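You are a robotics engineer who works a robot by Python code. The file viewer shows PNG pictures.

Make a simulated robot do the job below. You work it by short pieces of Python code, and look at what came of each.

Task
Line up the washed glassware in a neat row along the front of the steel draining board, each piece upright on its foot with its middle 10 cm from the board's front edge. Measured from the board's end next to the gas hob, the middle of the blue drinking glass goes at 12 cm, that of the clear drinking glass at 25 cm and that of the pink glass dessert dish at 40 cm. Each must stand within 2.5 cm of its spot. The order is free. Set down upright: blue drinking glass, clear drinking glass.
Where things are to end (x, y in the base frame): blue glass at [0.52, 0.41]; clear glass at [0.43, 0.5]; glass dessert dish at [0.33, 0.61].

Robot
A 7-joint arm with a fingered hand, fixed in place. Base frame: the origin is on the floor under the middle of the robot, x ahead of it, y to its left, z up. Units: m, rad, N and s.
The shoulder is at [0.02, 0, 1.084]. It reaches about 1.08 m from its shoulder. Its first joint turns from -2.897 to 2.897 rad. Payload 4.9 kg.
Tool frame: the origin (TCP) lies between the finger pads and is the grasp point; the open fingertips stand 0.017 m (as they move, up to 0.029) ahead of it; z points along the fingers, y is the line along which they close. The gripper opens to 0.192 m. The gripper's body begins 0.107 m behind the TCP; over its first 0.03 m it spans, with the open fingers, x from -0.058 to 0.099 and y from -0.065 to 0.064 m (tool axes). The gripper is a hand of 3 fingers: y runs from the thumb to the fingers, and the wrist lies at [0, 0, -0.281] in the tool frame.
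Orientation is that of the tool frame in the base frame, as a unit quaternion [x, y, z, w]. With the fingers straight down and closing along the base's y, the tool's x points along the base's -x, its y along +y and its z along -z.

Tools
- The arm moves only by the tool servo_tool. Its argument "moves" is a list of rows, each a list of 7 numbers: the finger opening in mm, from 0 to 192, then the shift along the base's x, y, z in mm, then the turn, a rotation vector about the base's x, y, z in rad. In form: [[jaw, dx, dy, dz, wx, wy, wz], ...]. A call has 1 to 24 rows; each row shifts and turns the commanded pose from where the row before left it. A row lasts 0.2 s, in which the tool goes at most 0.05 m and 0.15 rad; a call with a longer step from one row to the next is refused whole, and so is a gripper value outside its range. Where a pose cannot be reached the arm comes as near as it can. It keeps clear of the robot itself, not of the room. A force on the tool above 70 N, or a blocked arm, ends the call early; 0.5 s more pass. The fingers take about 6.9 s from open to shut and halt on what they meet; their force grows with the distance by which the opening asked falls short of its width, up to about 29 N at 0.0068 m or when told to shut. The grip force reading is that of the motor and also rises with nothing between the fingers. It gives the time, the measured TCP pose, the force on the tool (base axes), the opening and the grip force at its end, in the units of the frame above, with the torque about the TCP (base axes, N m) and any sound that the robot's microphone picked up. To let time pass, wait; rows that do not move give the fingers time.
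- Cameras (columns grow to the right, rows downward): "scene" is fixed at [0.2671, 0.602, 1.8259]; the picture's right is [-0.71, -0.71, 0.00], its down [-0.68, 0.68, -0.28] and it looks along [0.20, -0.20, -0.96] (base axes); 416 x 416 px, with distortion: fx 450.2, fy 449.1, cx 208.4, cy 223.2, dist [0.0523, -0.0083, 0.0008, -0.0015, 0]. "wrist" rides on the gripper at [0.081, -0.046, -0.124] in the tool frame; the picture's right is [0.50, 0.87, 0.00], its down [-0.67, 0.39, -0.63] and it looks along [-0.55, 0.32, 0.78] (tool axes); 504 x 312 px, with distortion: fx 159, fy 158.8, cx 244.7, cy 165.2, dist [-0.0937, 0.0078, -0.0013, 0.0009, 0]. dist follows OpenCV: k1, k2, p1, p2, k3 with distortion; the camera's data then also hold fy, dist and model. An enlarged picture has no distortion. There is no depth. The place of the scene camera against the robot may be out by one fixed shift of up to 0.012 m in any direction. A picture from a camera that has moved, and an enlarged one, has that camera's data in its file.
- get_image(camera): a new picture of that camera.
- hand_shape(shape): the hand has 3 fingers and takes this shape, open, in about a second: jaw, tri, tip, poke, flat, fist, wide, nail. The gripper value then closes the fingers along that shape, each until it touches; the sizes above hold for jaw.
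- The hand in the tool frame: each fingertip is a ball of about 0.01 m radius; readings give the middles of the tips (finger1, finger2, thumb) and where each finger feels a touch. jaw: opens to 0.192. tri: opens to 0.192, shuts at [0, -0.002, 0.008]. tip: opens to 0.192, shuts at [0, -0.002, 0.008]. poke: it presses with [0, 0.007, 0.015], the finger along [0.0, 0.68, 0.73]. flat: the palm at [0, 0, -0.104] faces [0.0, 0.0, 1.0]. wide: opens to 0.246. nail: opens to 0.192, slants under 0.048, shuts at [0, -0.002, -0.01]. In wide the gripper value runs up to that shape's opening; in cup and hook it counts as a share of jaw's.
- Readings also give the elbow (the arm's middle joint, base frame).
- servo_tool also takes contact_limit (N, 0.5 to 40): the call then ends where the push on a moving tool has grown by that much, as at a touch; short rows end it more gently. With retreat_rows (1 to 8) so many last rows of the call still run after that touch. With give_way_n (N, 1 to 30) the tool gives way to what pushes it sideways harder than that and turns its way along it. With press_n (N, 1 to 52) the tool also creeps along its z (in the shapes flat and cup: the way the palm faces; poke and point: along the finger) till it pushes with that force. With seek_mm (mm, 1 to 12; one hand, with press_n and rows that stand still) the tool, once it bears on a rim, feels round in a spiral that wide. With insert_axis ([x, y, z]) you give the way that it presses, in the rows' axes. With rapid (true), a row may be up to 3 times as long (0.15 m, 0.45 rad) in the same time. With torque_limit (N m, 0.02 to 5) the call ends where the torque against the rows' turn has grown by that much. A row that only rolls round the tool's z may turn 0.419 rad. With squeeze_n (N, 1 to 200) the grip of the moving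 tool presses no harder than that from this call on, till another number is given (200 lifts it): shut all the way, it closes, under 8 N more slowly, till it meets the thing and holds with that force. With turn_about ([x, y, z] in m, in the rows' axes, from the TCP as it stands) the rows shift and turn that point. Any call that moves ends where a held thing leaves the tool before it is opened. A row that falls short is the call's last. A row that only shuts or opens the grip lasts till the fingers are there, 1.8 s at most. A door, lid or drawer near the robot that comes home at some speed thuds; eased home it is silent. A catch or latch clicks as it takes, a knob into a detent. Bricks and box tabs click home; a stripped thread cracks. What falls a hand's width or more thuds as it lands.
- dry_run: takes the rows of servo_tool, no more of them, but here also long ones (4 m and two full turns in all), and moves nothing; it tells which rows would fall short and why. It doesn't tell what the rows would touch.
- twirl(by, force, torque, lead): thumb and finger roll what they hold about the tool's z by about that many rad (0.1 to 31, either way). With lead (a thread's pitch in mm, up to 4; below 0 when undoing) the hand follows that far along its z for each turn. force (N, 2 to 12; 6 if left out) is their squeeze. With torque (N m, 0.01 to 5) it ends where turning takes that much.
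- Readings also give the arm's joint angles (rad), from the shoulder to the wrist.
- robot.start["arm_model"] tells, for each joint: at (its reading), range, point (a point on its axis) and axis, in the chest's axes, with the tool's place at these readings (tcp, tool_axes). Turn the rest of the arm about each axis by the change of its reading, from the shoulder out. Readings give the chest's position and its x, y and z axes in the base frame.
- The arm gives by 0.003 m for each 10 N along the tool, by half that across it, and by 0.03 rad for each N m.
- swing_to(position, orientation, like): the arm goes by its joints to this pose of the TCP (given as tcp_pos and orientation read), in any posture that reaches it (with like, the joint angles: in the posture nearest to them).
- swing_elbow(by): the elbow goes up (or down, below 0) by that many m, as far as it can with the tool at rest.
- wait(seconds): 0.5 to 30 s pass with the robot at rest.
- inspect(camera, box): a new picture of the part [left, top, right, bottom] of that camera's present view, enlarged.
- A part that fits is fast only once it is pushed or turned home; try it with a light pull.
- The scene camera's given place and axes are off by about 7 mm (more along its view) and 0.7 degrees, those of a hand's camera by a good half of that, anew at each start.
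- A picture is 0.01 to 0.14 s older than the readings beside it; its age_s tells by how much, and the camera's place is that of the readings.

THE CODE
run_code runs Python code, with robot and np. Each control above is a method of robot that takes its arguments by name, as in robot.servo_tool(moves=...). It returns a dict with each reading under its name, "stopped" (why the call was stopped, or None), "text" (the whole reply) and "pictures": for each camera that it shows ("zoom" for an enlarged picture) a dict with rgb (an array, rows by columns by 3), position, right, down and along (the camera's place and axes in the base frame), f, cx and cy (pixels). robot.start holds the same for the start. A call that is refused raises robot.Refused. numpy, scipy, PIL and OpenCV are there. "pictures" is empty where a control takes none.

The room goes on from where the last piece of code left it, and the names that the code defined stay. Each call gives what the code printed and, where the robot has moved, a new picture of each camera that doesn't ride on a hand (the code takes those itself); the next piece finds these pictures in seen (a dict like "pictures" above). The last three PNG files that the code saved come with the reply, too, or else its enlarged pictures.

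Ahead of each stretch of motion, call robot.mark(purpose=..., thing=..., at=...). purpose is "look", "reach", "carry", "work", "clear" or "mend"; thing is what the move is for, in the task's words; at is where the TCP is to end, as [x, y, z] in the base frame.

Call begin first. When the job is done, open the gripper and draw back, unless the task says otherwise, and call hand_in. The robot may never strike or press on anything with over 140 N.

Request:
begin()

```text
The code runs in /workdir/runs/start0.
t: 0.0
tcp_pos: [0.46, 0.0466, 1.1205]
orientation: [-0.001, 1.0, 0.0, 0.0]
contact_force: [-0.2, -0.9, -0.3]
ft_torque: [-0.04, 0.03, 0.02]
grip_width: 0.192
grasp_force: 0.1
shape: jaw
fingertips: [[0.0919, 0.0533, 0.0085], [-0.0915, 0.0531, 0.0075], [-0.0007, -0.1056, 0.0079]]
joint angles: [-0.258, -0.145, 0.166, 1.742, 0.0, 1.379, -1.312]
elbow: [0.0357, 0.0047, 1.4447]
chest position: [-0.0001, -0.0003, 1.0833]
chest axes: [[1.0, 0.0, 0.0], [0.0, 1.0, 0.0], [0.0, 0.0, 1.0]]
at 0 s; pictures: scene
```

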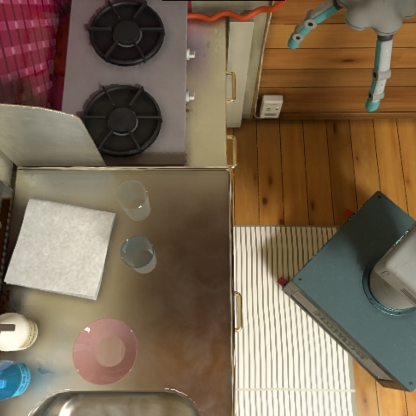

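```python
from PIL import Image
import json
s=robot.start
for k,v in s.items():
    if k!='pictures': print(k,v)
for k,v in s['pictures'].items():
    print(k,{a:b for a,b in v.items() if a!='rgb'})
def save(p,name,scale=1):
    im=Image.fromarray(np.asarray(p['rgb']).astype(np.uint8))
    if scale!=1: im=im.resize((int(im.width*scale),int(im.height*scale)),Image.LANCZOS)
    im.save(name)
sc=robot.get_image(camera='scene')['pictures']['scene']
save(sc,'scene.png',2.5)
z=robot.inspect(camera='scene',box=[85,170,195,280])
print(z['text'])
z1=z['pictures']['zoom'];save(z1,'z1.png')
print({a:b for a,b in z1.items() if a!='rgb'}, z1['rgb'].shape)
w=robot.get_image(camera='wrist')['pictures']['wrist']
save(w,'w.png',2)
print({a:b for a,b in w.items() if a!='rgb'})
```

```text
stopped None
text t: 0.0
tcp_pos: [0.46, 0.0466, 1.1205]
orientation: [-0.001, 1.0, 0.0, 0.0]
contact_force: [-0.2, -0.9, -0.3]
ft_torque: [-0.04, 0.03, 0.02]
grip_width: 0.192
grasp_force: 0.1
shape: jaw
fingertips: [[0.0919, 0.0533, 0.0085], [-0.0915, 0.0531, 0.0075], [-0.0007, -0.1056, 0.0079]]
joint angles: [-0.258, -0.145, 0.166, 1.742, 0.0, 1.379, -1.312]
elbow: [0.0357, 0.0047, 1.4447]
chest position: [-0.0001, -0.0003, 1.0833]
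chest axes: [[1.0, 0.0, 0.0], [0.0, 1.0, 0.0], [0.0, 0.0, 1.0]]
t 0.0
tcp_pos [0.46, 0.0466, 1.1205]
orientation [-0.001, 1.0, 0.0, 0.0]
contact_force [-0.2, -0.9, -0.3]
ft_torque [-0.04, 0.03, 0.02]
grip_width 0.192
grasp_force 0.1
shape jaw
fingertips [[0.0919, 0.0533, 0.0085], [-0.0915, 0.0531, 0.0075], [-0.0007, -0.1056, 0.0079]]
joint angles [-0.258, -0.145, 0.166, 1.742, 0.0, 1.379, -1.312]
elbow [0.0357, 0.0047, 1.4447]
chest position [-0.0001, -0.0003, 1.0833]
chest axes [[1.0, 0.0, 0.0], [0.0, 1.0, 0.0], [0.0, 0.0, 1.0]]
arm_model {'at': [-0.25831, -0.14469, 0.16598, 1.74184, -0.00017, 1.37811, -1.31249], 'range': [[-2.86234, 2.86234], [-1.46608, 2.05949], [-0.45379, 1.65806], [0.03491, 2.56563], [-2.86234, 2.86234], [-2.00713, 2.00713], [-3.00197, 3.00197]], 'point': [[0.02, 0.0, -0.1732], [0.02, 0.0, 0.0002], [-0.0053, -0.0067, 0.1792], [0.0368, 0.0044, 0.3592], [0.172, 0.0401, 0.3723], [0.4613, 0.046, 0.3175], [0.4613, 0.046, 0.2475]], 'axis': [[0.0, 0.0, -1.0], [-0.2554, 0.9668, 0.0], [-0.2554, 0.9668, 0.0], [-0.2554, 0.9668, 0.0], [0.949, 0.2507, -0.1912], [-0.2554, 0.9668, -0.0001], [0.0002, 0.0, -1.0]], 'slides': [False, False, False, False, False, False, False], 'tcp': [0.4613, 0.046, 0.0364], 'tool_axes': [[-1.0, 0.0, -0.0002], [0.0, 1.0, 0.0], [0.0002, 0.0, -1.0]]}
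scene {'position': array([0.2671, 0.602 , 1.8259]), 'right': array([-0.7077, -0.7066,  0.    ]), 'down': array([-0.6781,  0.6791, -0.281 ]), 'along': array([ 0.1986, -0.1989, -0.9597]), 'f': 450.2, 'cx': 208.4, 'cy': 223.2, 'fy': 449.1, 'dist': array([ 0.0523, -0.0083,  0.0008, -0.0015,  0.    ]), 'model': 'radial', 'age_s': 0.032}
wrist {'position': array([ 3.813e-01, -2.000e-04,  1.244e+00]), 'right': array([-4.985e-01,  8.669e-01, -4.000e-04]), 'down': array([0.6719, 0.3866, 0.6317]), 'along': array([ 0.5478,  0.3146, -0.7752]), 'f': 159.0, 'cx': 244.7, 'cy': 165.2, 'fy': 158.8, 'dist': array([-0.0937,  0.0078, -0.0013,  0.0009,  0.    ]), 'model': 'radial', 'age_s': 0.037}
3.77 times; it has an f, cx and cy of its own
{'position': array([0.2671, 0.602 , 1.8259]), 'right': array([-0.7077, -0.7066,  0.    ]), 'down': array([-0.6781,  0.6791, -0.281 ]), 'along': array([ 0.1986, -0.1989, -0.9597]), 'f': 1699.0, 'cx': 464.7, 'cy': 201.2, 'age_s': 0.032} (416, 416, 3)
{'position': array([ 3.813e-01, -2.000e-04,  1.244e+00]), 'right': array([-4.985e-01,  8.669e-01, -4.000e-04]), 'down': array([0.6719, 0.3866, 0.6317]), 'along': array([ 0.5478,  0.3146, -0.7752]), 'f': 159.0, 'cx': 244.7, 'cy': 165.2, 'fy': 158.8, 'dist': array([-0.0937,  0.0078, -0.0013,  0.0009,  0.    ]), 'model': 'radial', 'age_s': 0.037}
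at 0 s; pictures: scene.png, z1.png, w.png
```

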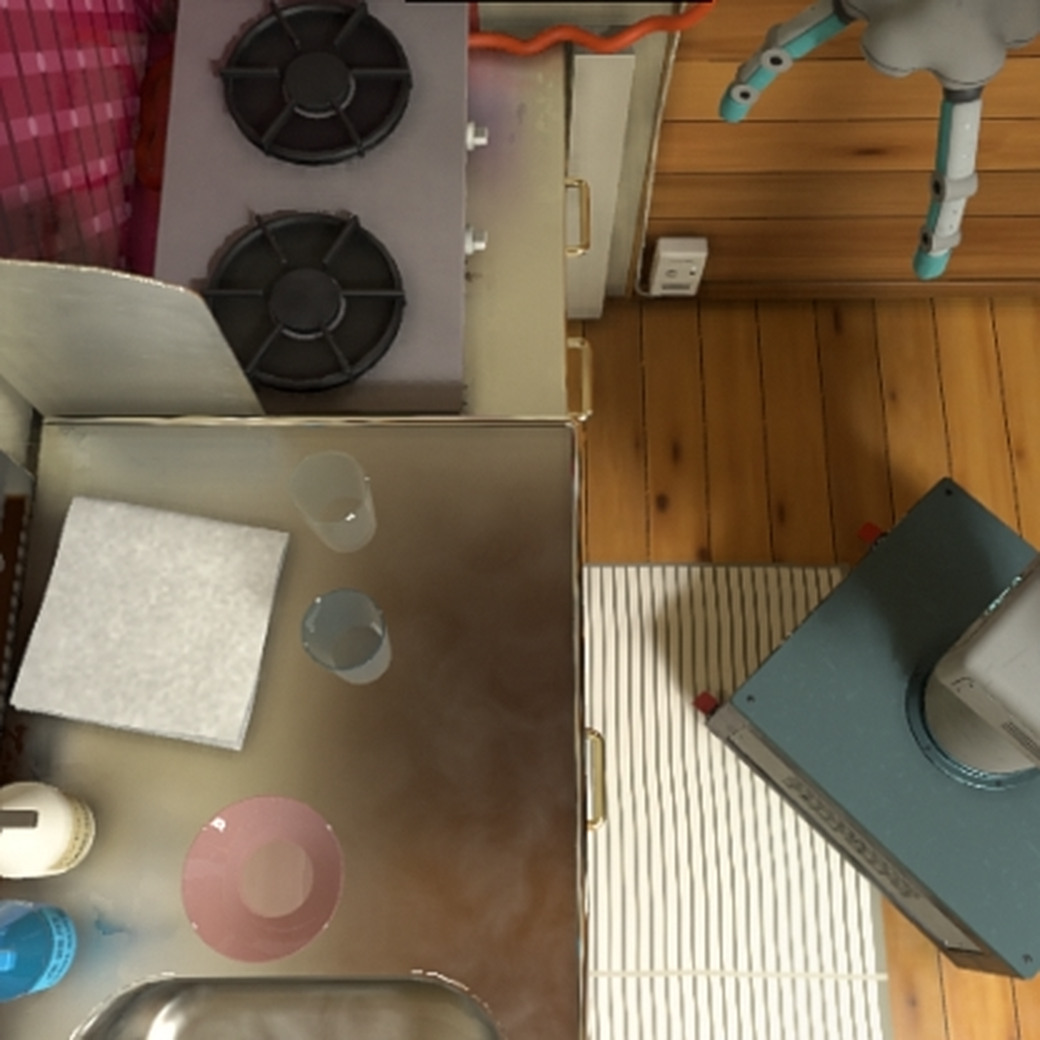

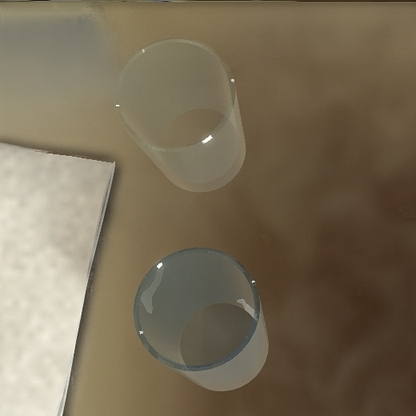

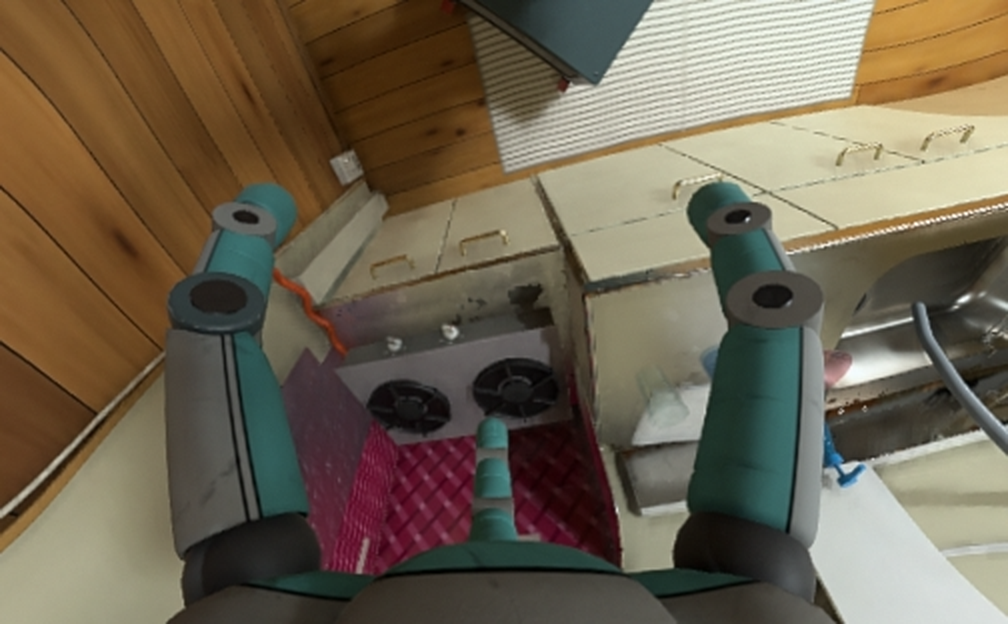

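```python
def zoom(cam,box,name=None,scale=2):
    p=robot.inspect(camera=cam,box=box)['pictures']['zoom']
    if name: save(p,name,scale)
    return p
zc=zoom('scene',[100,166,170,236],'zc.png',2.4)
zb=zoom('scene',[104,220,174,290],'zb.png',2.4)
zd=zoom('scene',[65,311,145,391],'zd.png',2.4)
for p in (zc,zb,zd): print({a:b for a,b in p.items() if a!='rgb'},p['rgb'].shape)
```

```text
{'position': array([0.2671, 0.602 , 1.8259]), 'right': array([-0.7077, -0.7066,  0.    ]), 'down': array([-0.6781,  0.6791, -0.281 ]), 'along': array([ 0.1986, -0.1989, -0.9597]), 'f': 2672.3, 'cx': 642.1, 'cy': 339.7, 'age_s': 0.032} (416, 416, 3)
{'position': array([0.2671, 0.602 , 1.8259]), 'right': array([-0.7077, -0.7066,  0.    ]), 'down': array([-0.6781,  0.6791, -0.281 ]), 'along': array([ 0.1986, -0.1989, -0.9597]), 'f': 2672.3, 'cx': 618.4, 'cy': 19.1, 'age_s': 0.032} (416, 416, 3)
{'position': array([0.2671, 0.602 , 1.8259]), 'right': array([-0.7077, -0.7066,  0.    ]), 'down': array([-0.6781,  0.6791, -0.281 ]), 'along': array([ 0.1986, -0.1989, -0.9597]), 'f': 2360.1, 'cx': 744.9, 'cy': -457.5, 'age_s': 0.032} (416, 416, 3)
at 0 s; pictures: zc.png, zb.png, zd.png
```

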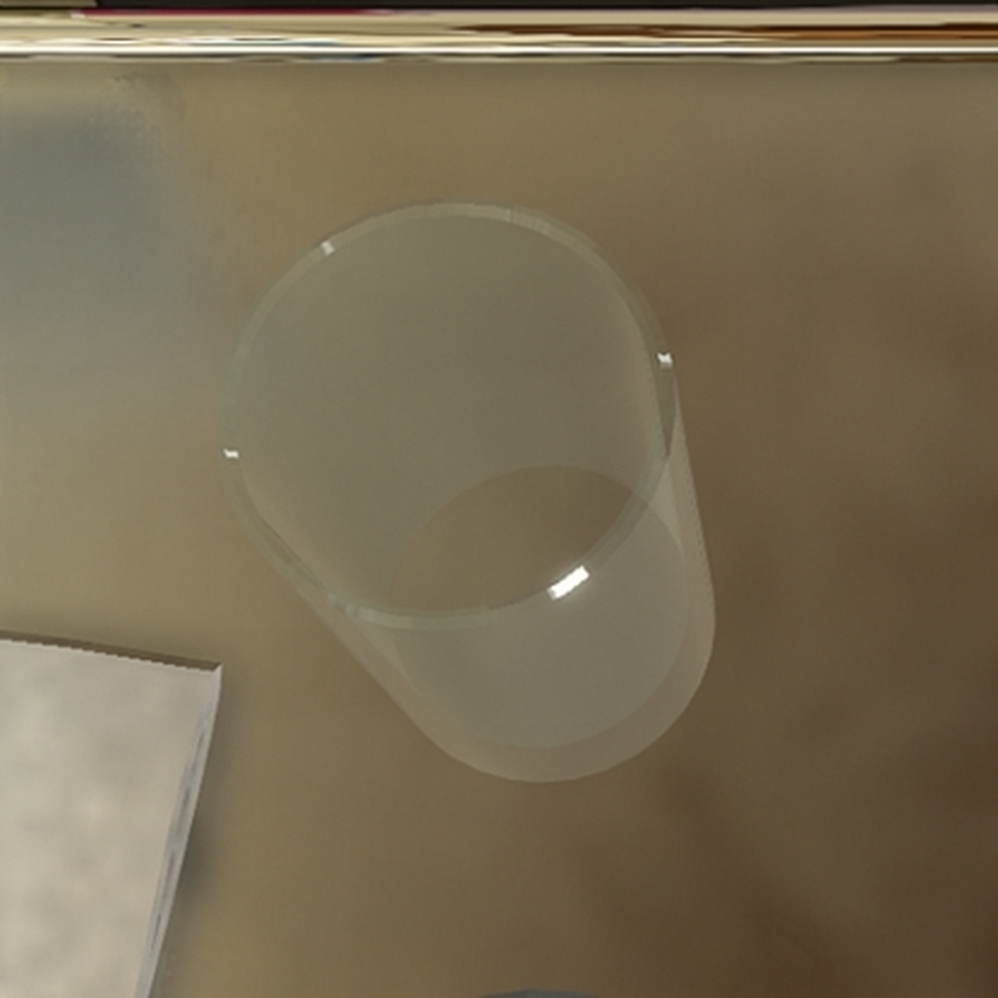

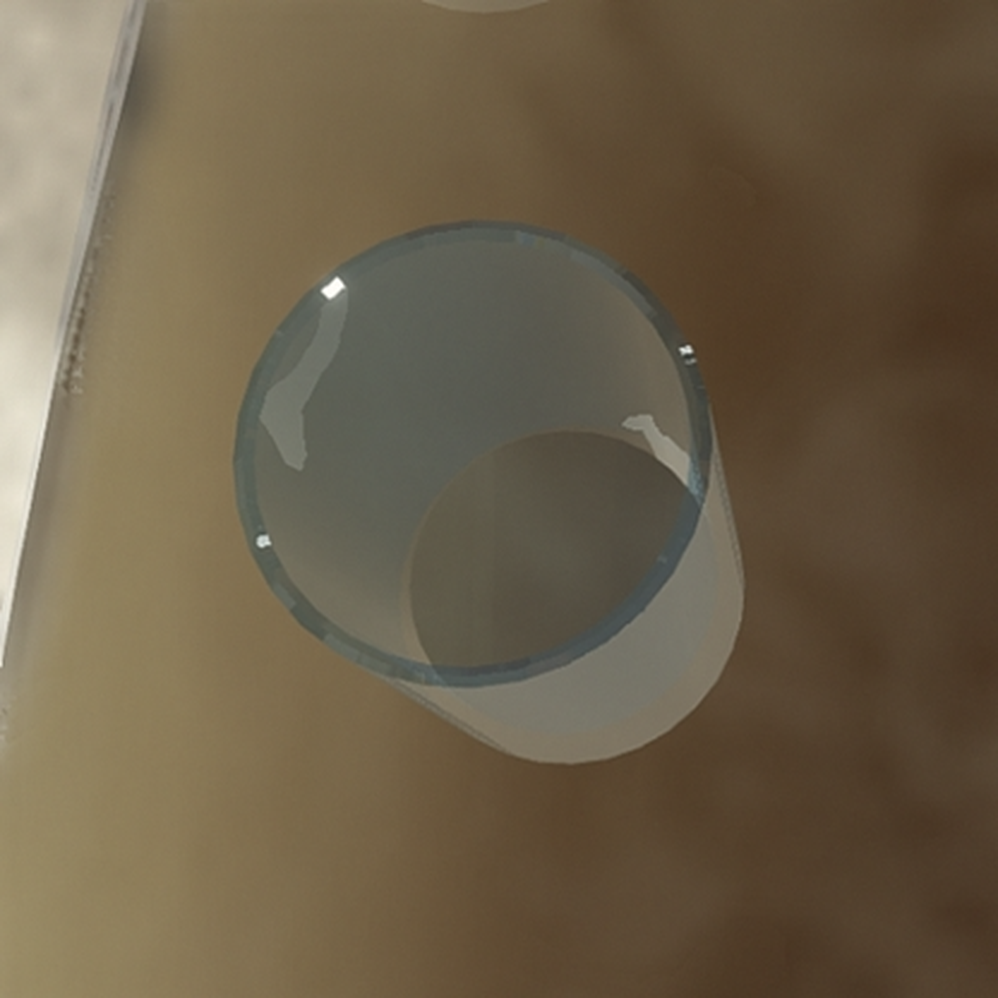

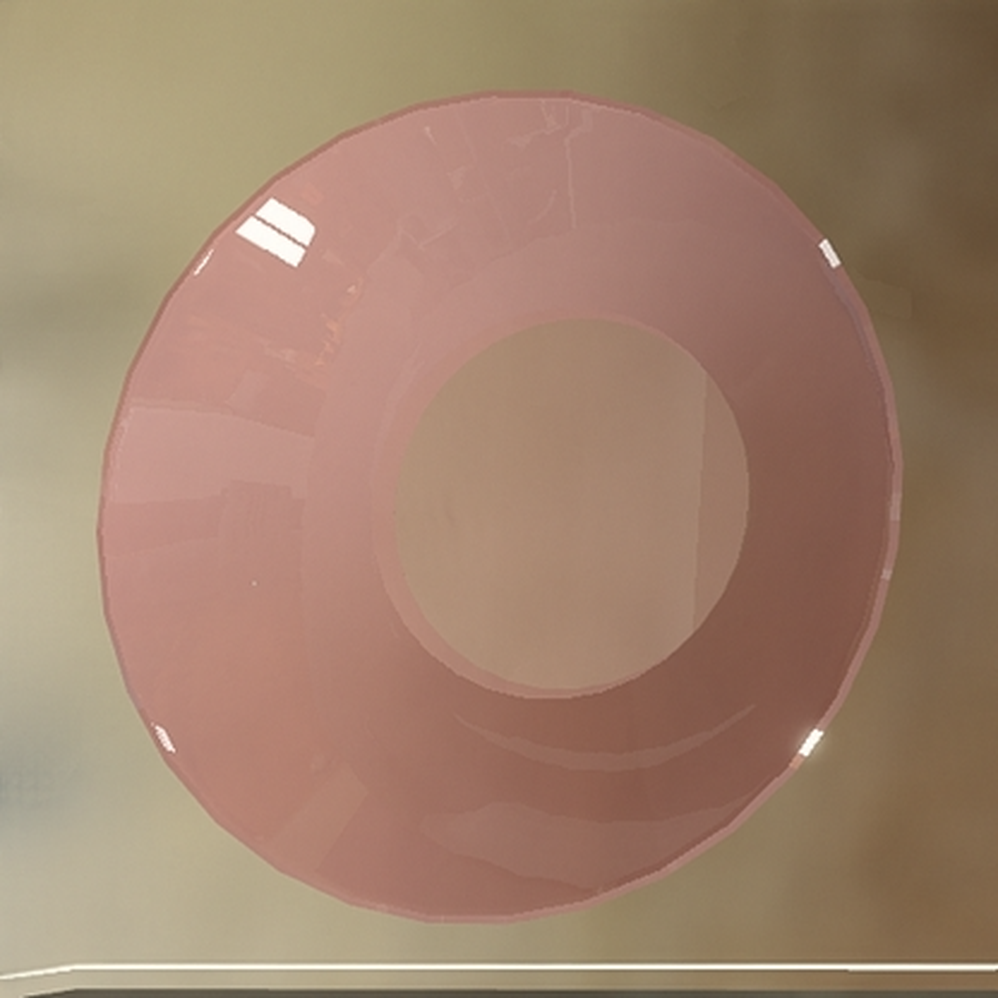

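```python
w0=w
wz1=zoom('wrist',[280,130,380,230],'wz1.png',2.4)
wz2=zoom('wrist',[380,100,480,250],'wz2.png',2.4)
for p in (wz1,wz2): print({a:b for a,b in p.items() if a!='rgb'},p['rgb'].shape)
```

```text
{'position': array([ 3.813e-01, -2.000e-04,  1.244e+00]), 'right': array([-4.985e-01,  8.669e-01, -4.000e-04]), 'down': array([0.6719, 0.3866, 0.6317]), 'along': array([ 0.5478,  0.3146, -0.7752]), 'f': 453.6, 'cx': -10.8, 'cy': 108.0, 'age_s': 0.037} (313, 504, 3)
{'position': array([ 3.813e-01, -2.000e-04,  1.244e+00]), 'right': array([-4.985e-01,  8.669e-01, -4.000e-04]), 'down': array([0.6719, 0.3866, 0.6317]), 'along': array([ 0.5478,  0.3146, -0.7752]), 'f': 245.6, 'cx': -65.1, 'cy': 132.6, 'age_s': 0.037} (313, 504, 3)
at 0 s; pictures: wz1.png, wz2.png
```

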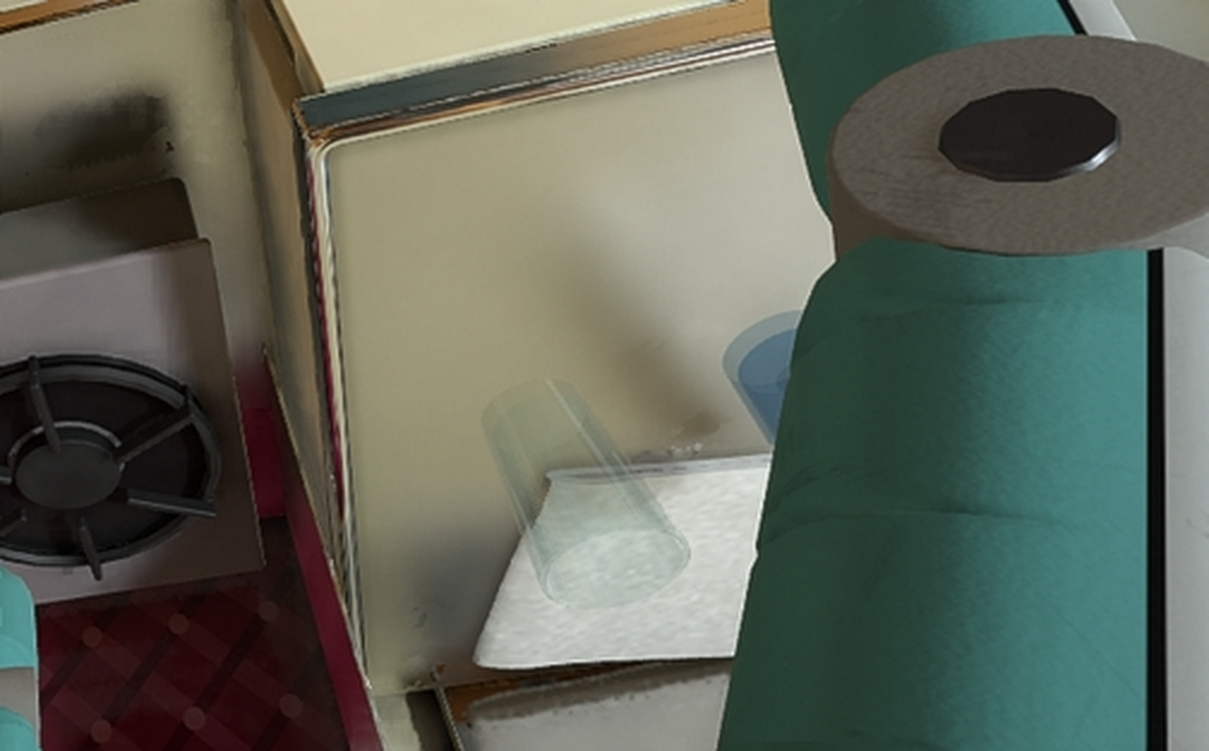

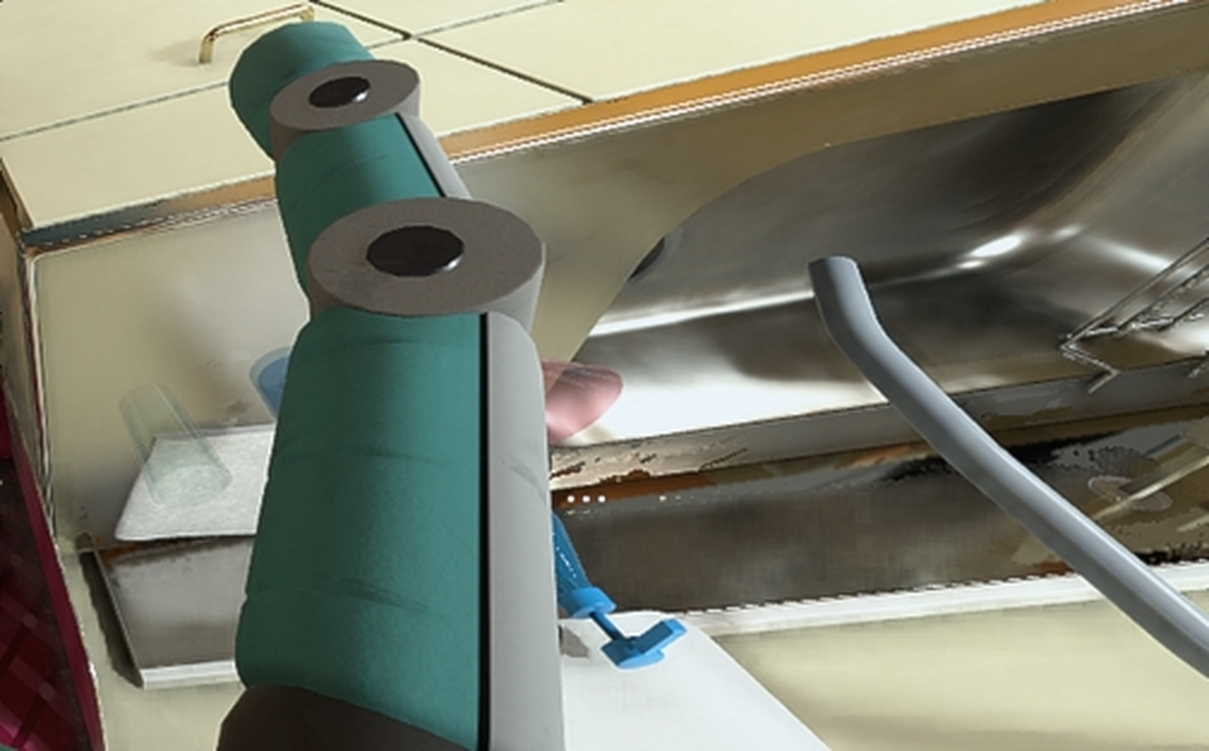

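```python
import cv2
from scipy.optimize import least_squares
from scipy.spatial.transform import Rotation as Rot
def ray(p,u,v,s=1):
    u=(u+0.5)/s-0.5; v=(v+0.5)/s-0.5
    fy=p.get('fy',p['f'])
    if 'dist' in p and p['dist'] is not None:
        K=np.array([[p['f'],0,p['cx']],[0,fy,p['cy']],[0,0,1.]])
        x,y=cv2.undistortPointsIter(np.array([[[u,v]]],float),K,np.array(p['dist'],float),None,None,(3,100,1e-9))[0,0]
    else:
        x=(u-p['cx'])/p['f'];y=(v-p['cy'])/fy
    d=np.array(p['along'])+x*np.array(p['right'])+y*np.array(p['down'])
    return np.array(p['position'],float),d/np.linalg.norm(d)
def onz(p,u,v,z,s=1):
    o,d=ray(p,u,v,s); return o+d*(z-o[2])/d[2]
def proj(p,P,s=1):
    P=np.atleast_2d(P)-np.array(p['position'])
    Z=P@np.array(p['along']);x=P@np.array(p['right'])/Z;y=P@np.array(p['down'])/Z
    if 'dist' in p and p['dist'] is not None:
        k1,k2,p1,p2,k3=p['dist'];r2=x*x+y*y;k=1+k1*r2+k2*r2*r2+k3*r2**3
        x,y=x*k+2*p1*x*y+p2*(r2+2*x*x),y*k+p1*(r2+2*y*y)+2*p2*x*y
    uv=np.stack([x*p['f']+p['cx'],y*p.get('fy',p['f'])+p['cy']],1)
    return (uv+0.5)*s-0.5
def tri(*rs):
    A=np.zeros((3,3));b=np.zeros(3)
    for o,d in rs:
        M=np.eye(3)-np.outer(d,d);A+=M;b+=M@o
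    X=np.linalg.solve(A,b)
    return X.round(4),[round(float(np.linalg.norm(np.cross(X-o,d))),4) for o,d in rs]
print('cloth',tri(ray(zc,220,665,2.4),ray(wz1,547,476,2.4)))
print('cloth2',tri(ray(sc,75,499,2.5),ray(wz1,474,662,2.4)))
print('corner',tri(ray(sc,577,421,2.5),ray(wz1,312,143,2.4)))
print('clear top',tri(ray(zc,450,415,2.4),ray(wz1,617,565,2.4)))
print('clear bot',tri(ray(zc,548,622,2.4),ray(wz1,535,408,2.4)))
for z in (0.78,0.8,0.82,0.85):
    print(z,onz(sc,580,418,z,2.5),onz(sc,586,1000,z,2.5),onz(sc,45,416,z,2.5))
zk=zoom('scene',[200,140,270,210],'zk.png',2.4)
```

```text
cloth (array([0.6424, 0.5299, 0.8369]), [0.0012, 0.0012])
cloth2 (array([0.8082, 0.6466, 0.8333]), [0.0023, 0.0023])
corner (array([0.5343, 0.2622, 0.8352]), [0.0026, 0.0026])
clear top (array([0.611 , 0.4869, 0.9318]), [0.0008, 0.0008])
clear bot (array([0.6108, 0.487 , 0.831 ]), [0.0002, 0.0002])
0.78 [0.54647227 0.23934295 0.78      ] [0.16357157 0.62697389 0.78      ] [0.92383269 0.61500852 0.78      ]
0.8 [0.54113003 0.24627778 0.8       ] [0.16555127 0.62649633 0.8       ] [0.91127446 0.61475977 0.8       ]
0.82 [0.5357878  0.25321262 0.82      ] [0.16753097 0.62601877 0.82      ] [0.89871623 0.61451102 0.82      ]
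0.85 [0.52777444 0.26361487 0.85      ] [0.17050052 0.62530244 0.85      ] [0.87987888 0.61413789 0.85      ]
at 0 s; pictures: zk.png
```

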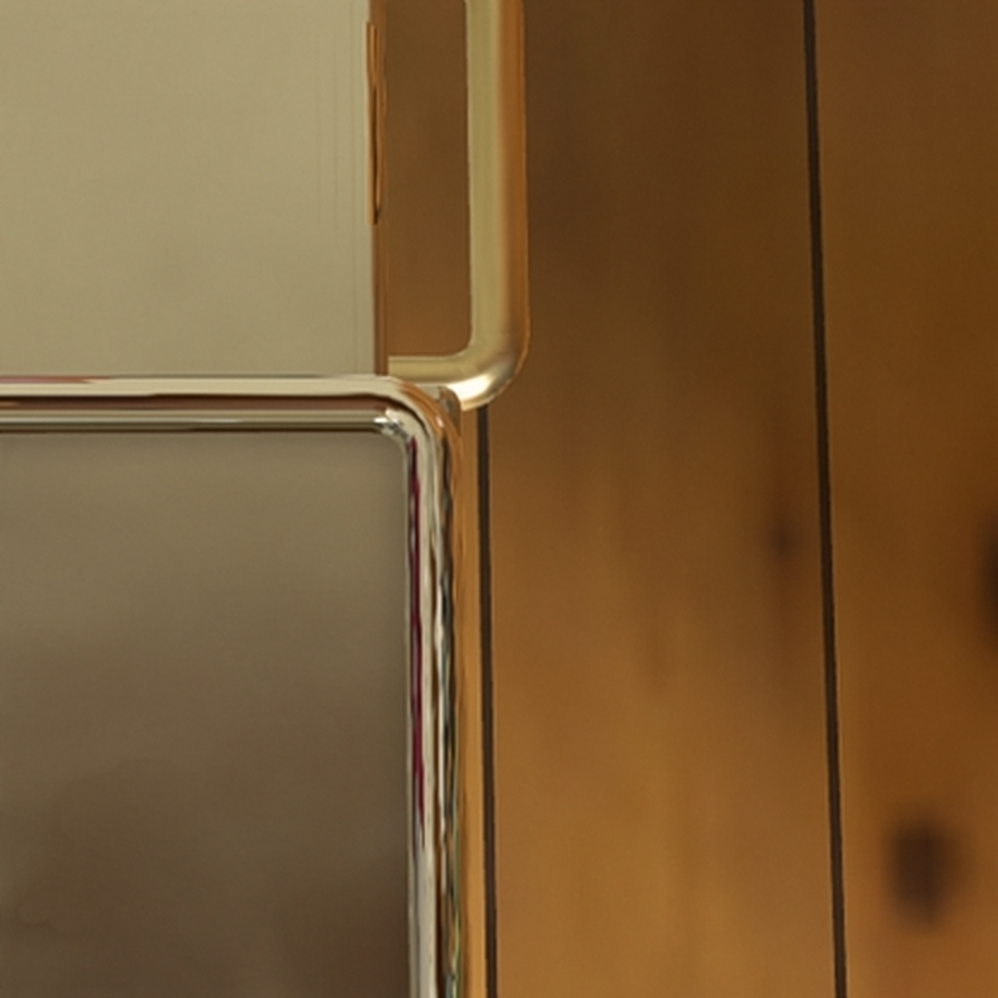

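```python
ZB=0.829
def fit2(p,top,bot,s,zb=ZB,h0=0.09):
    def res(x):
        cx,cy,h,rt,rb=x
        r=[np.linalg.norm(onz(p,u,v,zb+h,s)[:2]-[cx,cy])-rt for u,v in top]
        r+=[np.linalg.norm(onz(p,u,v,zb,s)[:2]-[cx,cy])-rb for u,v in bot]
        return np.array(r)
    c=np.mean([onz(p,u,v,zb+h0,s) for u,v in top],0)
    o=least_squares(res,[c[0],c[1],h0,0.04,0.03]);return o.x.round(4),np.abs(o.fun).max().round(4)
ctop=[(460,203),(325,240),(222,430),(262,548),(420,628),(585,578),(678,405),(620,265)]
cbot=[(715,620),(680,712),(610,765),(540,781),(470,765),(430,735)]
btop=[(490,220),(325,278),(234,460),(290,612),(450,686),(625,625),(711,430),(655,295)]
bbot=[(744,590),(715,680),(650,742),(570,764),(510,752)]
dtop=[(530,90),(340,135),(190,265),(97,535),(150,740),(290,880),(470,923),(650,882),(825,742),(902,470),(835,245),(700,135)]
dbot=[(580,318),(450,370),(393,510),(440,640),(560,694),(690,635),(749,490),(700,368)]
print('clear',fit2(zc,ctop,cbot,2.4))
print('blue',fit2(zb,btop,bbot,2.4))
print('dish',fit2(zd,dtop,dbot,2.4,h0=0.05))
# dish rim from wrist
o,d=ray(wz2,623,385,2.4)
for t in np.arange(0.75,1.05,0.03): print((o+t*d).round(3))
print('spout'); 
for uv in [(832,262),(860,350),(1200,660)]:
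    o,d=ray(wz2,*uv,2.4);print(d.round(3),[(o+t*d).round(2) for t in (0.7,0.9,1.1,1.3)])
```

```text
clear (array([0.6116, 0.4866, 0.0999, 0.0337, 0.027 ]), np.float64(0.0004))
blue (array([0.5116, 0.5612, 0.1035, 0.034 , 0.0268]), np.float64(0.0003))
dish (array([0.4199, 0.741 , 0.0534, 0.0645, 0.0304]), np.float64(0.0007))
[0.365 0.679 0.926]
[0.365 0.706 0.913]
[0.364 0.733 0.9  ]
[0.363 0.76  0.887]
[0.363 0.787 0.875]
[0.362 0.814 0.862]
[0.362 0.842 0.849]
[0.361 0.869 0.836]
[0.36  0.896 0.824]
[0.36  0.923 0.811]
[0.359 0.95  0.798]
spout
[-0.18   0.885 -0.428] [array([0.26, 0.62, 0.94]), array([0.22, 0.8 , 0.86]), array([0.18, 0.97, 0.77]), array([0.15, 1.15, 0.69])]
[-0.138  0.918 -0.373] [array([0.28, 0.64, 0.98]), array([0.26, 0.83, 0.91]), array([0.23, 1.01, 0.83]), array([0.2 , 1.19, 0.76])]
[-0.082  0.984 -0.16 ] [array([0.32, 0.69, 1.13]), array([0.31, 0.89, 1.1 ]), array([0.29, 1.08, 1.07]), array([0.28, 1.28, 1.04])]
at 0 s; pictures: none, as the robot has not moved
```

```python
C0=np.array([0.533,0.257]);A=np.array([-0.703,0.711]);N=np.array([0.711,0.703])
def an(P): return np.array([(P[:2]-C0)@A,(P[:2]-C0)@N,*P[2:]]).round(3)
def xy(a,n): return C0+a*A+n*N
for uv in [(262,413),(200,295),(150,275),(0,260)]:
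    o,d=ray(sc,*uv,2.5);t=(-0.005-(o[:2]-C0)@A)/(d[:2]@A);print('guard',an(o+t*d))
R0=Rot.from_quat(s['orientation']);T0=np.array(s['tcp_pos'])
for uv in [(245,216),(217,297),(250,560),(268,207)]:
    o,d=ray(w0,*uv,2);o=R0.inv().apply(o-T0);d=R0.inv().apply(d)
    for xx in (0.0,0.012): print(uv,xx,(o+d*(xx-o[0])/d[0]).round(3),end='  ')
    print()
RD=Rot.from_quat([0,1,0,0])
def yawR(deg): return Rot.from_euler('z',deg,degrees=True)*RD
from scipy.special import comb
def bez(P,t):
    P=np.array(P,float);n=len(P)-1
    return sum(comb(n,i)*((1-t)**(n-i)*t**i)[:,None]*P[i] for i in range(n+1))
def plan(ctrl,Ra,Rb,j0,j1,n,jfrac=1.0,rwin=(0,1)):
    tt=np.linspace(0,1,600);C=bez(ctrl,tt);L=np.r_[0,np.cumsum(np.linalg.norm(np.diff(C,axis=0),axis=1))]
    u=(np.arange(n)+0.5)/n;v=np.minimum(1,np.minimum(u,1-u)/0.28);v=np.sin(v*np.pi/2);sfr=np.r_[0,np.cumsum(v)]/v.sum()
    pts=np.stack([np.interp(sfr*L[-1],L,C[:,k]) for k in range(3)],1)
    rv=(Rb*Ra.inv()).as_rotvec();rf=np.clip((sfr-rwin[0])/(rwin[1]-rwin[0]),0,1)
    rows=[]
    for i in range(n):
        j=j0+(j1-j0)*min(1,(i+1)/(n*jfrac))
        rows.append([float(j),*map(float,(pts[i+1]-pts[i])*1000),*map(float,rv*(rf[i+1]-rf[i]))])
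    return rows,pts
last=s
def cur(): return np.array(last['tcp_pos']),Rot.from_quat(last['orientation'])
def run(rows,**k):
    global last
    last=robot.servo_tool(moves=rows,**k);print(last['text']);print('stopped:',last['stopped']);return last
BL=np.array([0.5116,0.5612]);CL=np.array([0.6116,0.4866]);DI=np.array([0.4199,0.741])
p,R=cur()
rows,pts=plan([p,[0.48,0.3,1.11],[*BL,1.09],[*BL,0.995]],R,yawR(-25),110,110,17)
print(np.round(rows,2))
print(robot.dry_run(moves=rows)['text'])
way=[([*BL,0.995],-25),([*BL,0.9],-25),([0.52,0.41,0.9],-25),([*CL,1.0],0),([*CL,0.9],0),([0.43,0.5,0.9],0),([*DI,1.0],0),([*DI,0.87],0),([0.33,0.61,0.87],0),([0.33,0.61,1.05],0)]
rr=[];pp,RR=p,R
for q,y in way:
    rr.append([110,*map(float,(np.array(q)-pp)*1000),*map(float,(yawR(y)*RR.inv()).as_rotvec())]);pp=np.array(q);RR=yawR(y)
print(robot.dry_run(moves=rr)['text'])
```

```text
guard [-0.005  0.304  0.827]
guard [-0.005  0.302  1.049]
guard [-0.005  0.331  1.078]
guard [-0.005  0.432  1.096]
(245, 216) 0.0 [ 0.    -0.11  -0.009]  (245, 216) 0.012 [ 0.012 -0.1   -0.026]  
(217, 297) 0.0 [ 0.    -0.092 -0.052]  (217, 297) 0.012 [ 0.012 -0.085 -0.063]  
(250, 560) 0.0 [ 0.    -0.053 -0.11 ]  (250, 560) 0.012 [ 0.012 -0.052 -0.112]  
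(268, 207) 0.0 [ 0.    -0.108  0.004]  (268, 207) 0.012 [ 0.012 -0.098 -0.015]  
[[ 1.100e+02  5.300e-01  6.720e+00 -2.800e-01  0.000e+00  0.000e+00
  -1.000e-02]
 [ 1.100e+02  1.570e+00  1.942e+01 -8.400e-01  0.000e+00  0.000e+00
  -2.000e-02]
 [ 1.100e+02  2.500e+00  3.002e+01 -1.390e+00  0.000e+00  0.000e+00
  -2.000e-02]
 [ 1.100e+02  3.240e+00  3.737e+01 -1.930e+00  0.000e+00  0.000e+00
  -3.000e-02]
 [ 1.100e+02  3.670e+00  4.067e+01 -2.420e+00  0.000e+00  0.000e+00
  -3.000e-02]
 [ 1.100e+02  3.810e+00  4.078e+01 -2.860e+00  0.000e+00  0.000e+00
  -3.000e-02]
 [ 1.100e+02  3.940e+00  4.073e+01 -3.400e+00  0.000e+00  0.000e+00
  -3.000e-02]
 [ 1.100e+02  4.050e+00  4.065e+01 -4.090e+00  0.000e+00  0.000e+00
  -3.000e-02]
 [ 1.100e+02  4.150e+00  4.054e+01 -4.990e+00  0.000e+00  0.000e+00
  -3.000e-02]
 [ 1.100e+02  4.240e+00  4.037e+01 -6.170e+00  0.000e+00  0.000e+00
  -3.000e-02]
 [ 1.100e+02  4.310e+00  4.008e+01 -7.790e+00  0.000e+00  0.000e+00
  -3.000e-02]
 [ 1.100e+02  4.350e+00  3.954e+01 -1.014e+01  0.000e+00  0.000e+00
  -3.000e-02]
 [ 1.100e+02  4.310e+00  3.823e+01 -1.382e+01  0.000e+00  0.000e+00
  -3.000e-02]
 [ 1.100e+02  3.740e+00  3.241e+01 -1.844e+01  0.000e+00  0.000e+00
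  -3.000e-02]
 [ 1.100e+02  2.390e+00  2.027e+01 -2.193e+01  0.000e+00  0.000e+00
  -2.000e-02]
 [ 1.100e+02  7.600e-01  6.340e+00 -1.829e+01  0.000e+00  0.000e+00
  -2.000e-02]
 [ 1.100e+02  5.000e-02  4.500e-01 -6.720e+00  0.000e+00  0.000e+00
  -1.000e-02]]
every row is in reach
fingertips at the last pose, as now bent (base frame): [[0.453, 0.647, 0.987], [0.618, 0.57, 0.987], [0.468, 0.465, 0.987]]
would fall short: row 7, 8, 9 (row 7: the arm is stretched; short by 0.088 m and 0.0 rad; another posture of the arm reaches the last pose)
fingertips at the last pose, as now bent (base frame): [[0.24, 0.663, 1.041], [0.422, 0.662, 1.042], [0.331, 0.503, 1.042]]
at 0 s; pictures: scene
```

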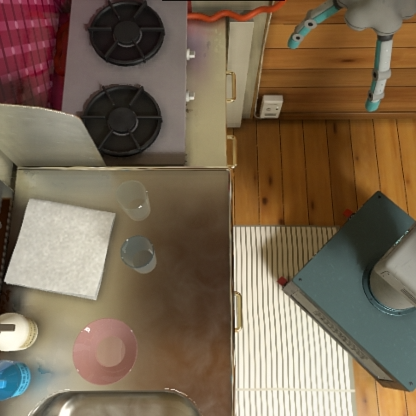

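```python
p,R=cur()
rows,pts=plan([p,[0.48,0.3,1.11],[*BL,1.07],[*BL,0.985]],R,yawR(-25),192,126,17,jfrac=0.8)
robot.mark(purpose='reach',thing='blue drinking glass',at=[float(BL[0]),float(BL[1]),0.91])
run(rows)
w1=robot.get_image(camera='wrist')['pictures']['wrist'];save(w1,'w1.png',2.5);l1=last
```

```text
t: 3.9
tcp_pos: [0.5133, 0.5613, 0.9831]
orientation: [0.214, 0.977, 0.0, 0.0]
contact_force: [-0.1, 0.5, 0.0]
ft_torque: [0.02, 0.0, 0.02]
grip_width: 0.1248
grasp_force: 0.0
shape: jaw
fingertips: [[0.0634, 0.0356, 0.0081], [-0.0631, 0.0358, 0.0082], [0.0, -0.0733, 0.0081]]
joint angles: [-0.942, 0.969, 0.016, 0.653, 0.0, 1.506, -0.195]
elbow: [0.2064, 0.2622, 1.2546]
joints allow a turn about the tool's z of: [3.142, -2.793]
chest position: [-0.0, -0.0002, 1.0833]
chest axes: [[1.0, 0.0, -0.0001], [0.0, 1.0, -0.0001], [0.0001, 0.0001, 1.0]]
stopped: None
at 4 s; pictures: scene, w1.png
```

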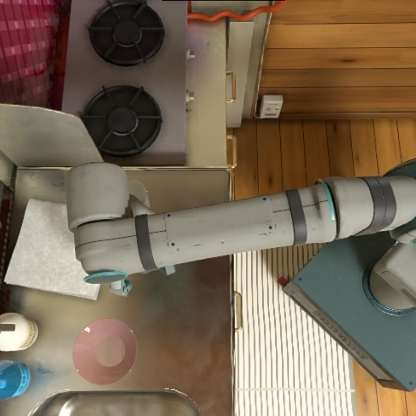

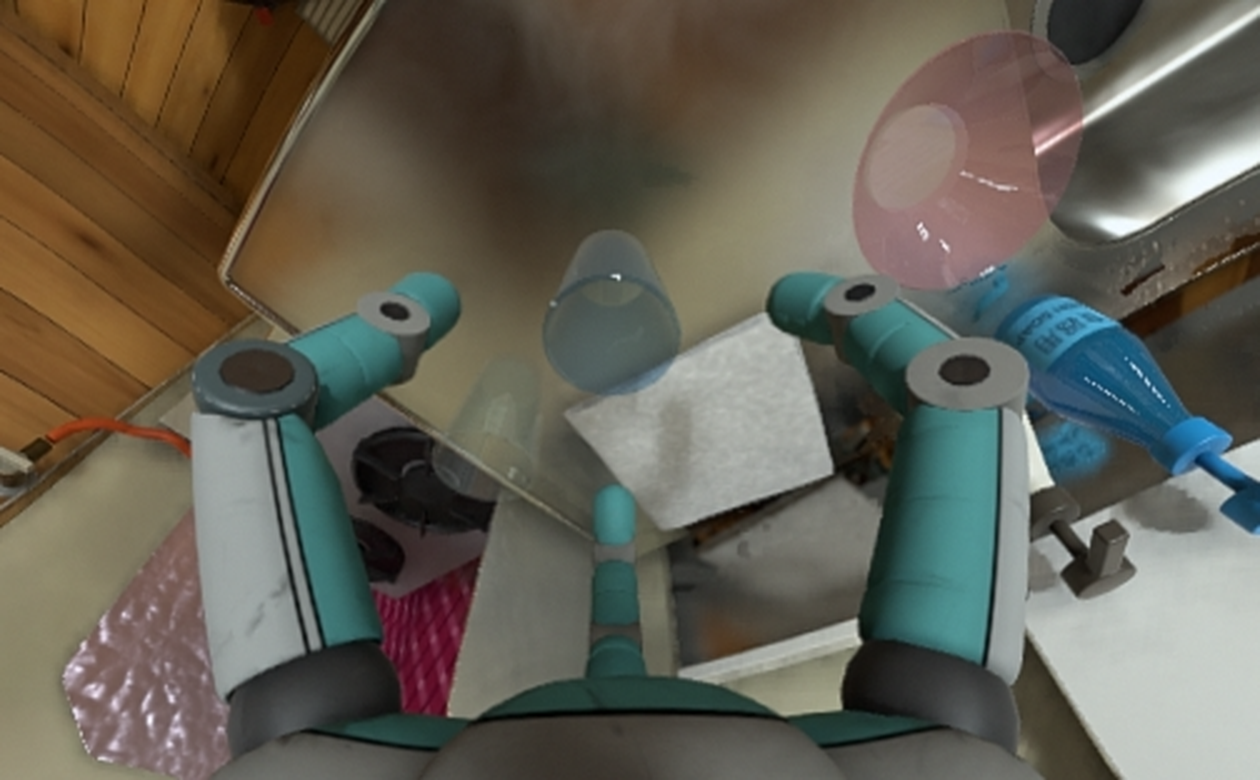

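```python
from PIL import ImageDraw
def overlay(p,name,objs,s=2.4):
    im=Image.fromarray(np.asarray(p['rgb']).astype(np.uint8));im=im.resize((int(im.width*s),int(im.height*s)),Image.LANCZOS);d=ImageDraw.Draw(im)
    th=np.linspace(0,2*np.pi,40)
    for c,z,r in objs:
        for u,v in proj(p,np.stack([c[0]+r*np.cos(th),c[1]+r*np.sin(th),z+0*th],1),s): d.ellipse([u-1.2,v-1.2,u+1.2,v+1.2],fill=(255,255,0))
    im.save(name)
objs=[(BL,ZB,0.0268),(BL,ZB+0.1035,0.034),(CL,ZB,0.027),(CL,ZB+0.1,0.0337),(DI,ZB,0.0304),(DI,ZB+0.0534,0.0645)]
wb=zoom('wrist',[200,82,290,168]);overlay(wb,'wb.png',objs)
wd=zoom('wrist',[330,5,445,122]);overlay(wd,'wd.png',objs)
wc=zoom('wrist',[160,135,230,210]);overlay(wc,'wc.png',objs)
T1,R1=cur()
for uv in [(394,311),(257,369),(290,700),(428,302)]:
    o,d=ray(w1,*uv,2.5);o=R1.inv().apply(o-T1);d=R1.inv().apply(d)
    for xx in (0.0,0.012): print(uv,xx,(o+d*(xx-o[0])/d[0]).round(3),end='  ')
    print()
```

```text
(394, 311) 0.0 [ 0.    -0.08  -0.009]  (394, 311) 0.012 [ 0.012 -0.074 -0.027]  
(257, 369) 0.0 [ 0.    -0.094 -0.054]  (257, 369) 0.012 [ 0.012 -0.086 -0.065]  
(290, 700) 0.0 [ 0.    -0.054 -0.113]  (290, 700) 0.012 [ 0.012 -0.052 -0.115]  
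(428, 302) 0.0 [ 0.    -0.073  0.004]  (428, 302) 0.012 [ 0.012 -0.069 -0.015]
at 4 s; pictures: wb.png, wd.png, wc.png
```

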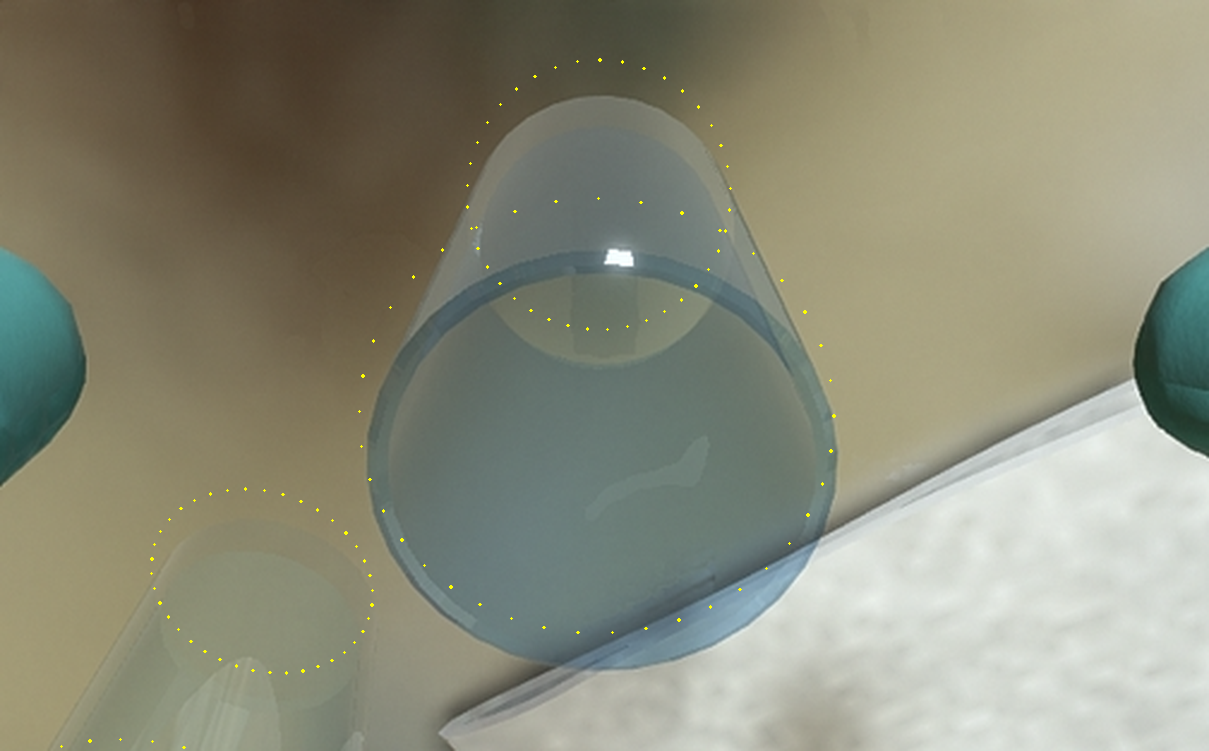

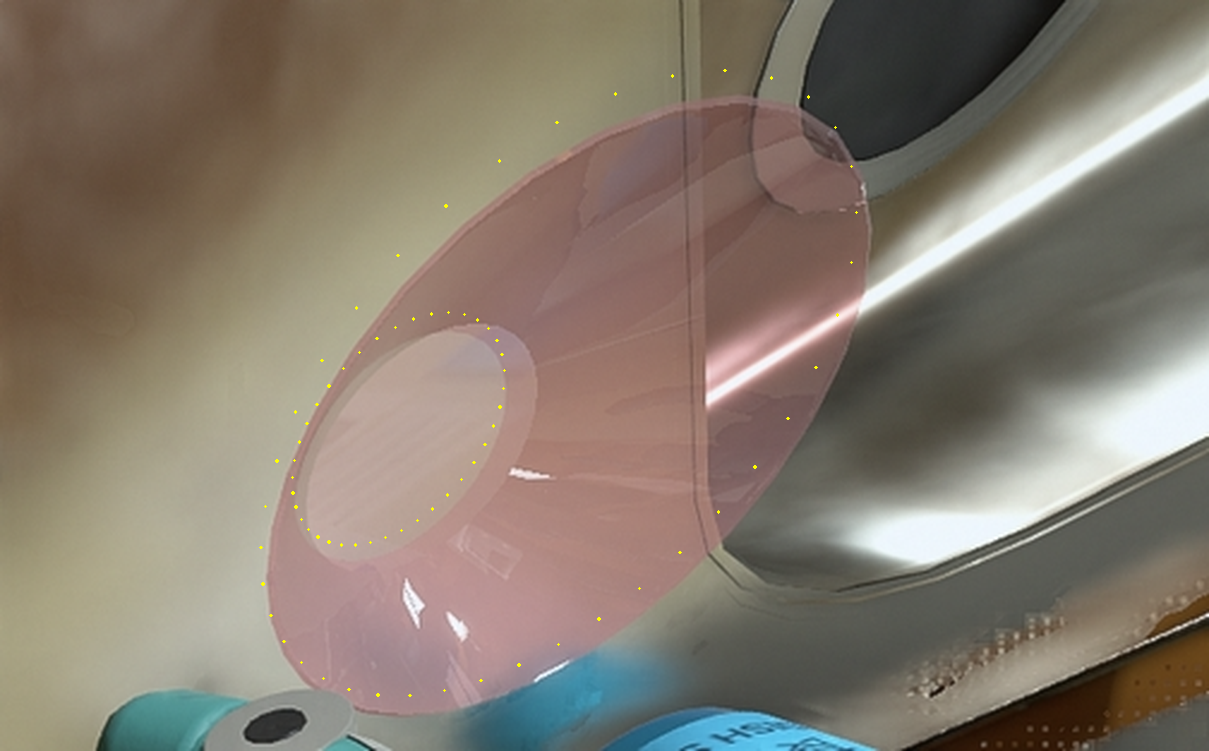

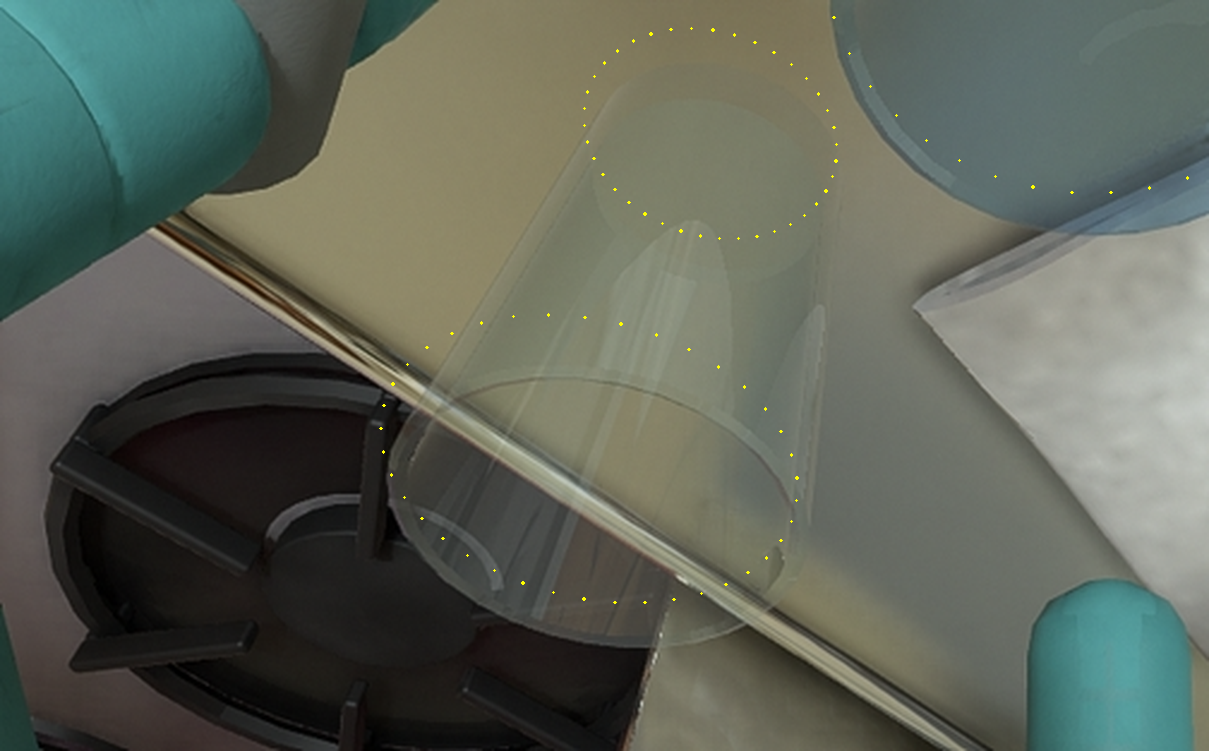

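```python
def sph_overlay(p,name,Cs,r=0.01,s=2.4):
    im=Image.fromarray(np.asarray(p['rgb']).astype(np.uint8));im=im.resize((int(im.width*s),int(im.height*s)),Image.LANCZOS);d=ImageDraw.Draw(im)
    for C in Cs:
        v=C-p['position'];v/=np.linalg.norm(v);e1=np.cross(v,[0,0,1.]);e1/=np.linalg.norm(e1);e2=np.cross(v,e1);th=np.linspace(0,2*np.pi,30)
        for u,vv in proj(p,C+r*(np.outer(np.cos(th),e1)+np.outer(np.sin(th),e2)),s): d.ellipse([u-1.5,vv-1.5,u+1.5,vv+1.5],fill=(255,255,0))
    im.save(name)
tips1=T1+R1.apply(np.array(l1['fingertips']))
ft=[zoom('wrist',b) for b in ([295,98,350,150],[220,178,272,230],[143,95,198,147])]
for i,p in enumerate(ft): sph_overlay(p,f'ft{i}.png',tips1)
print(R1.inv().apply(w1['position']-T1))
```

```text
[ 0.08016135 -0.04492224 -0.1253    ]
at 4 s; pictures: ft0.png, ft1.png, ft2.png
```

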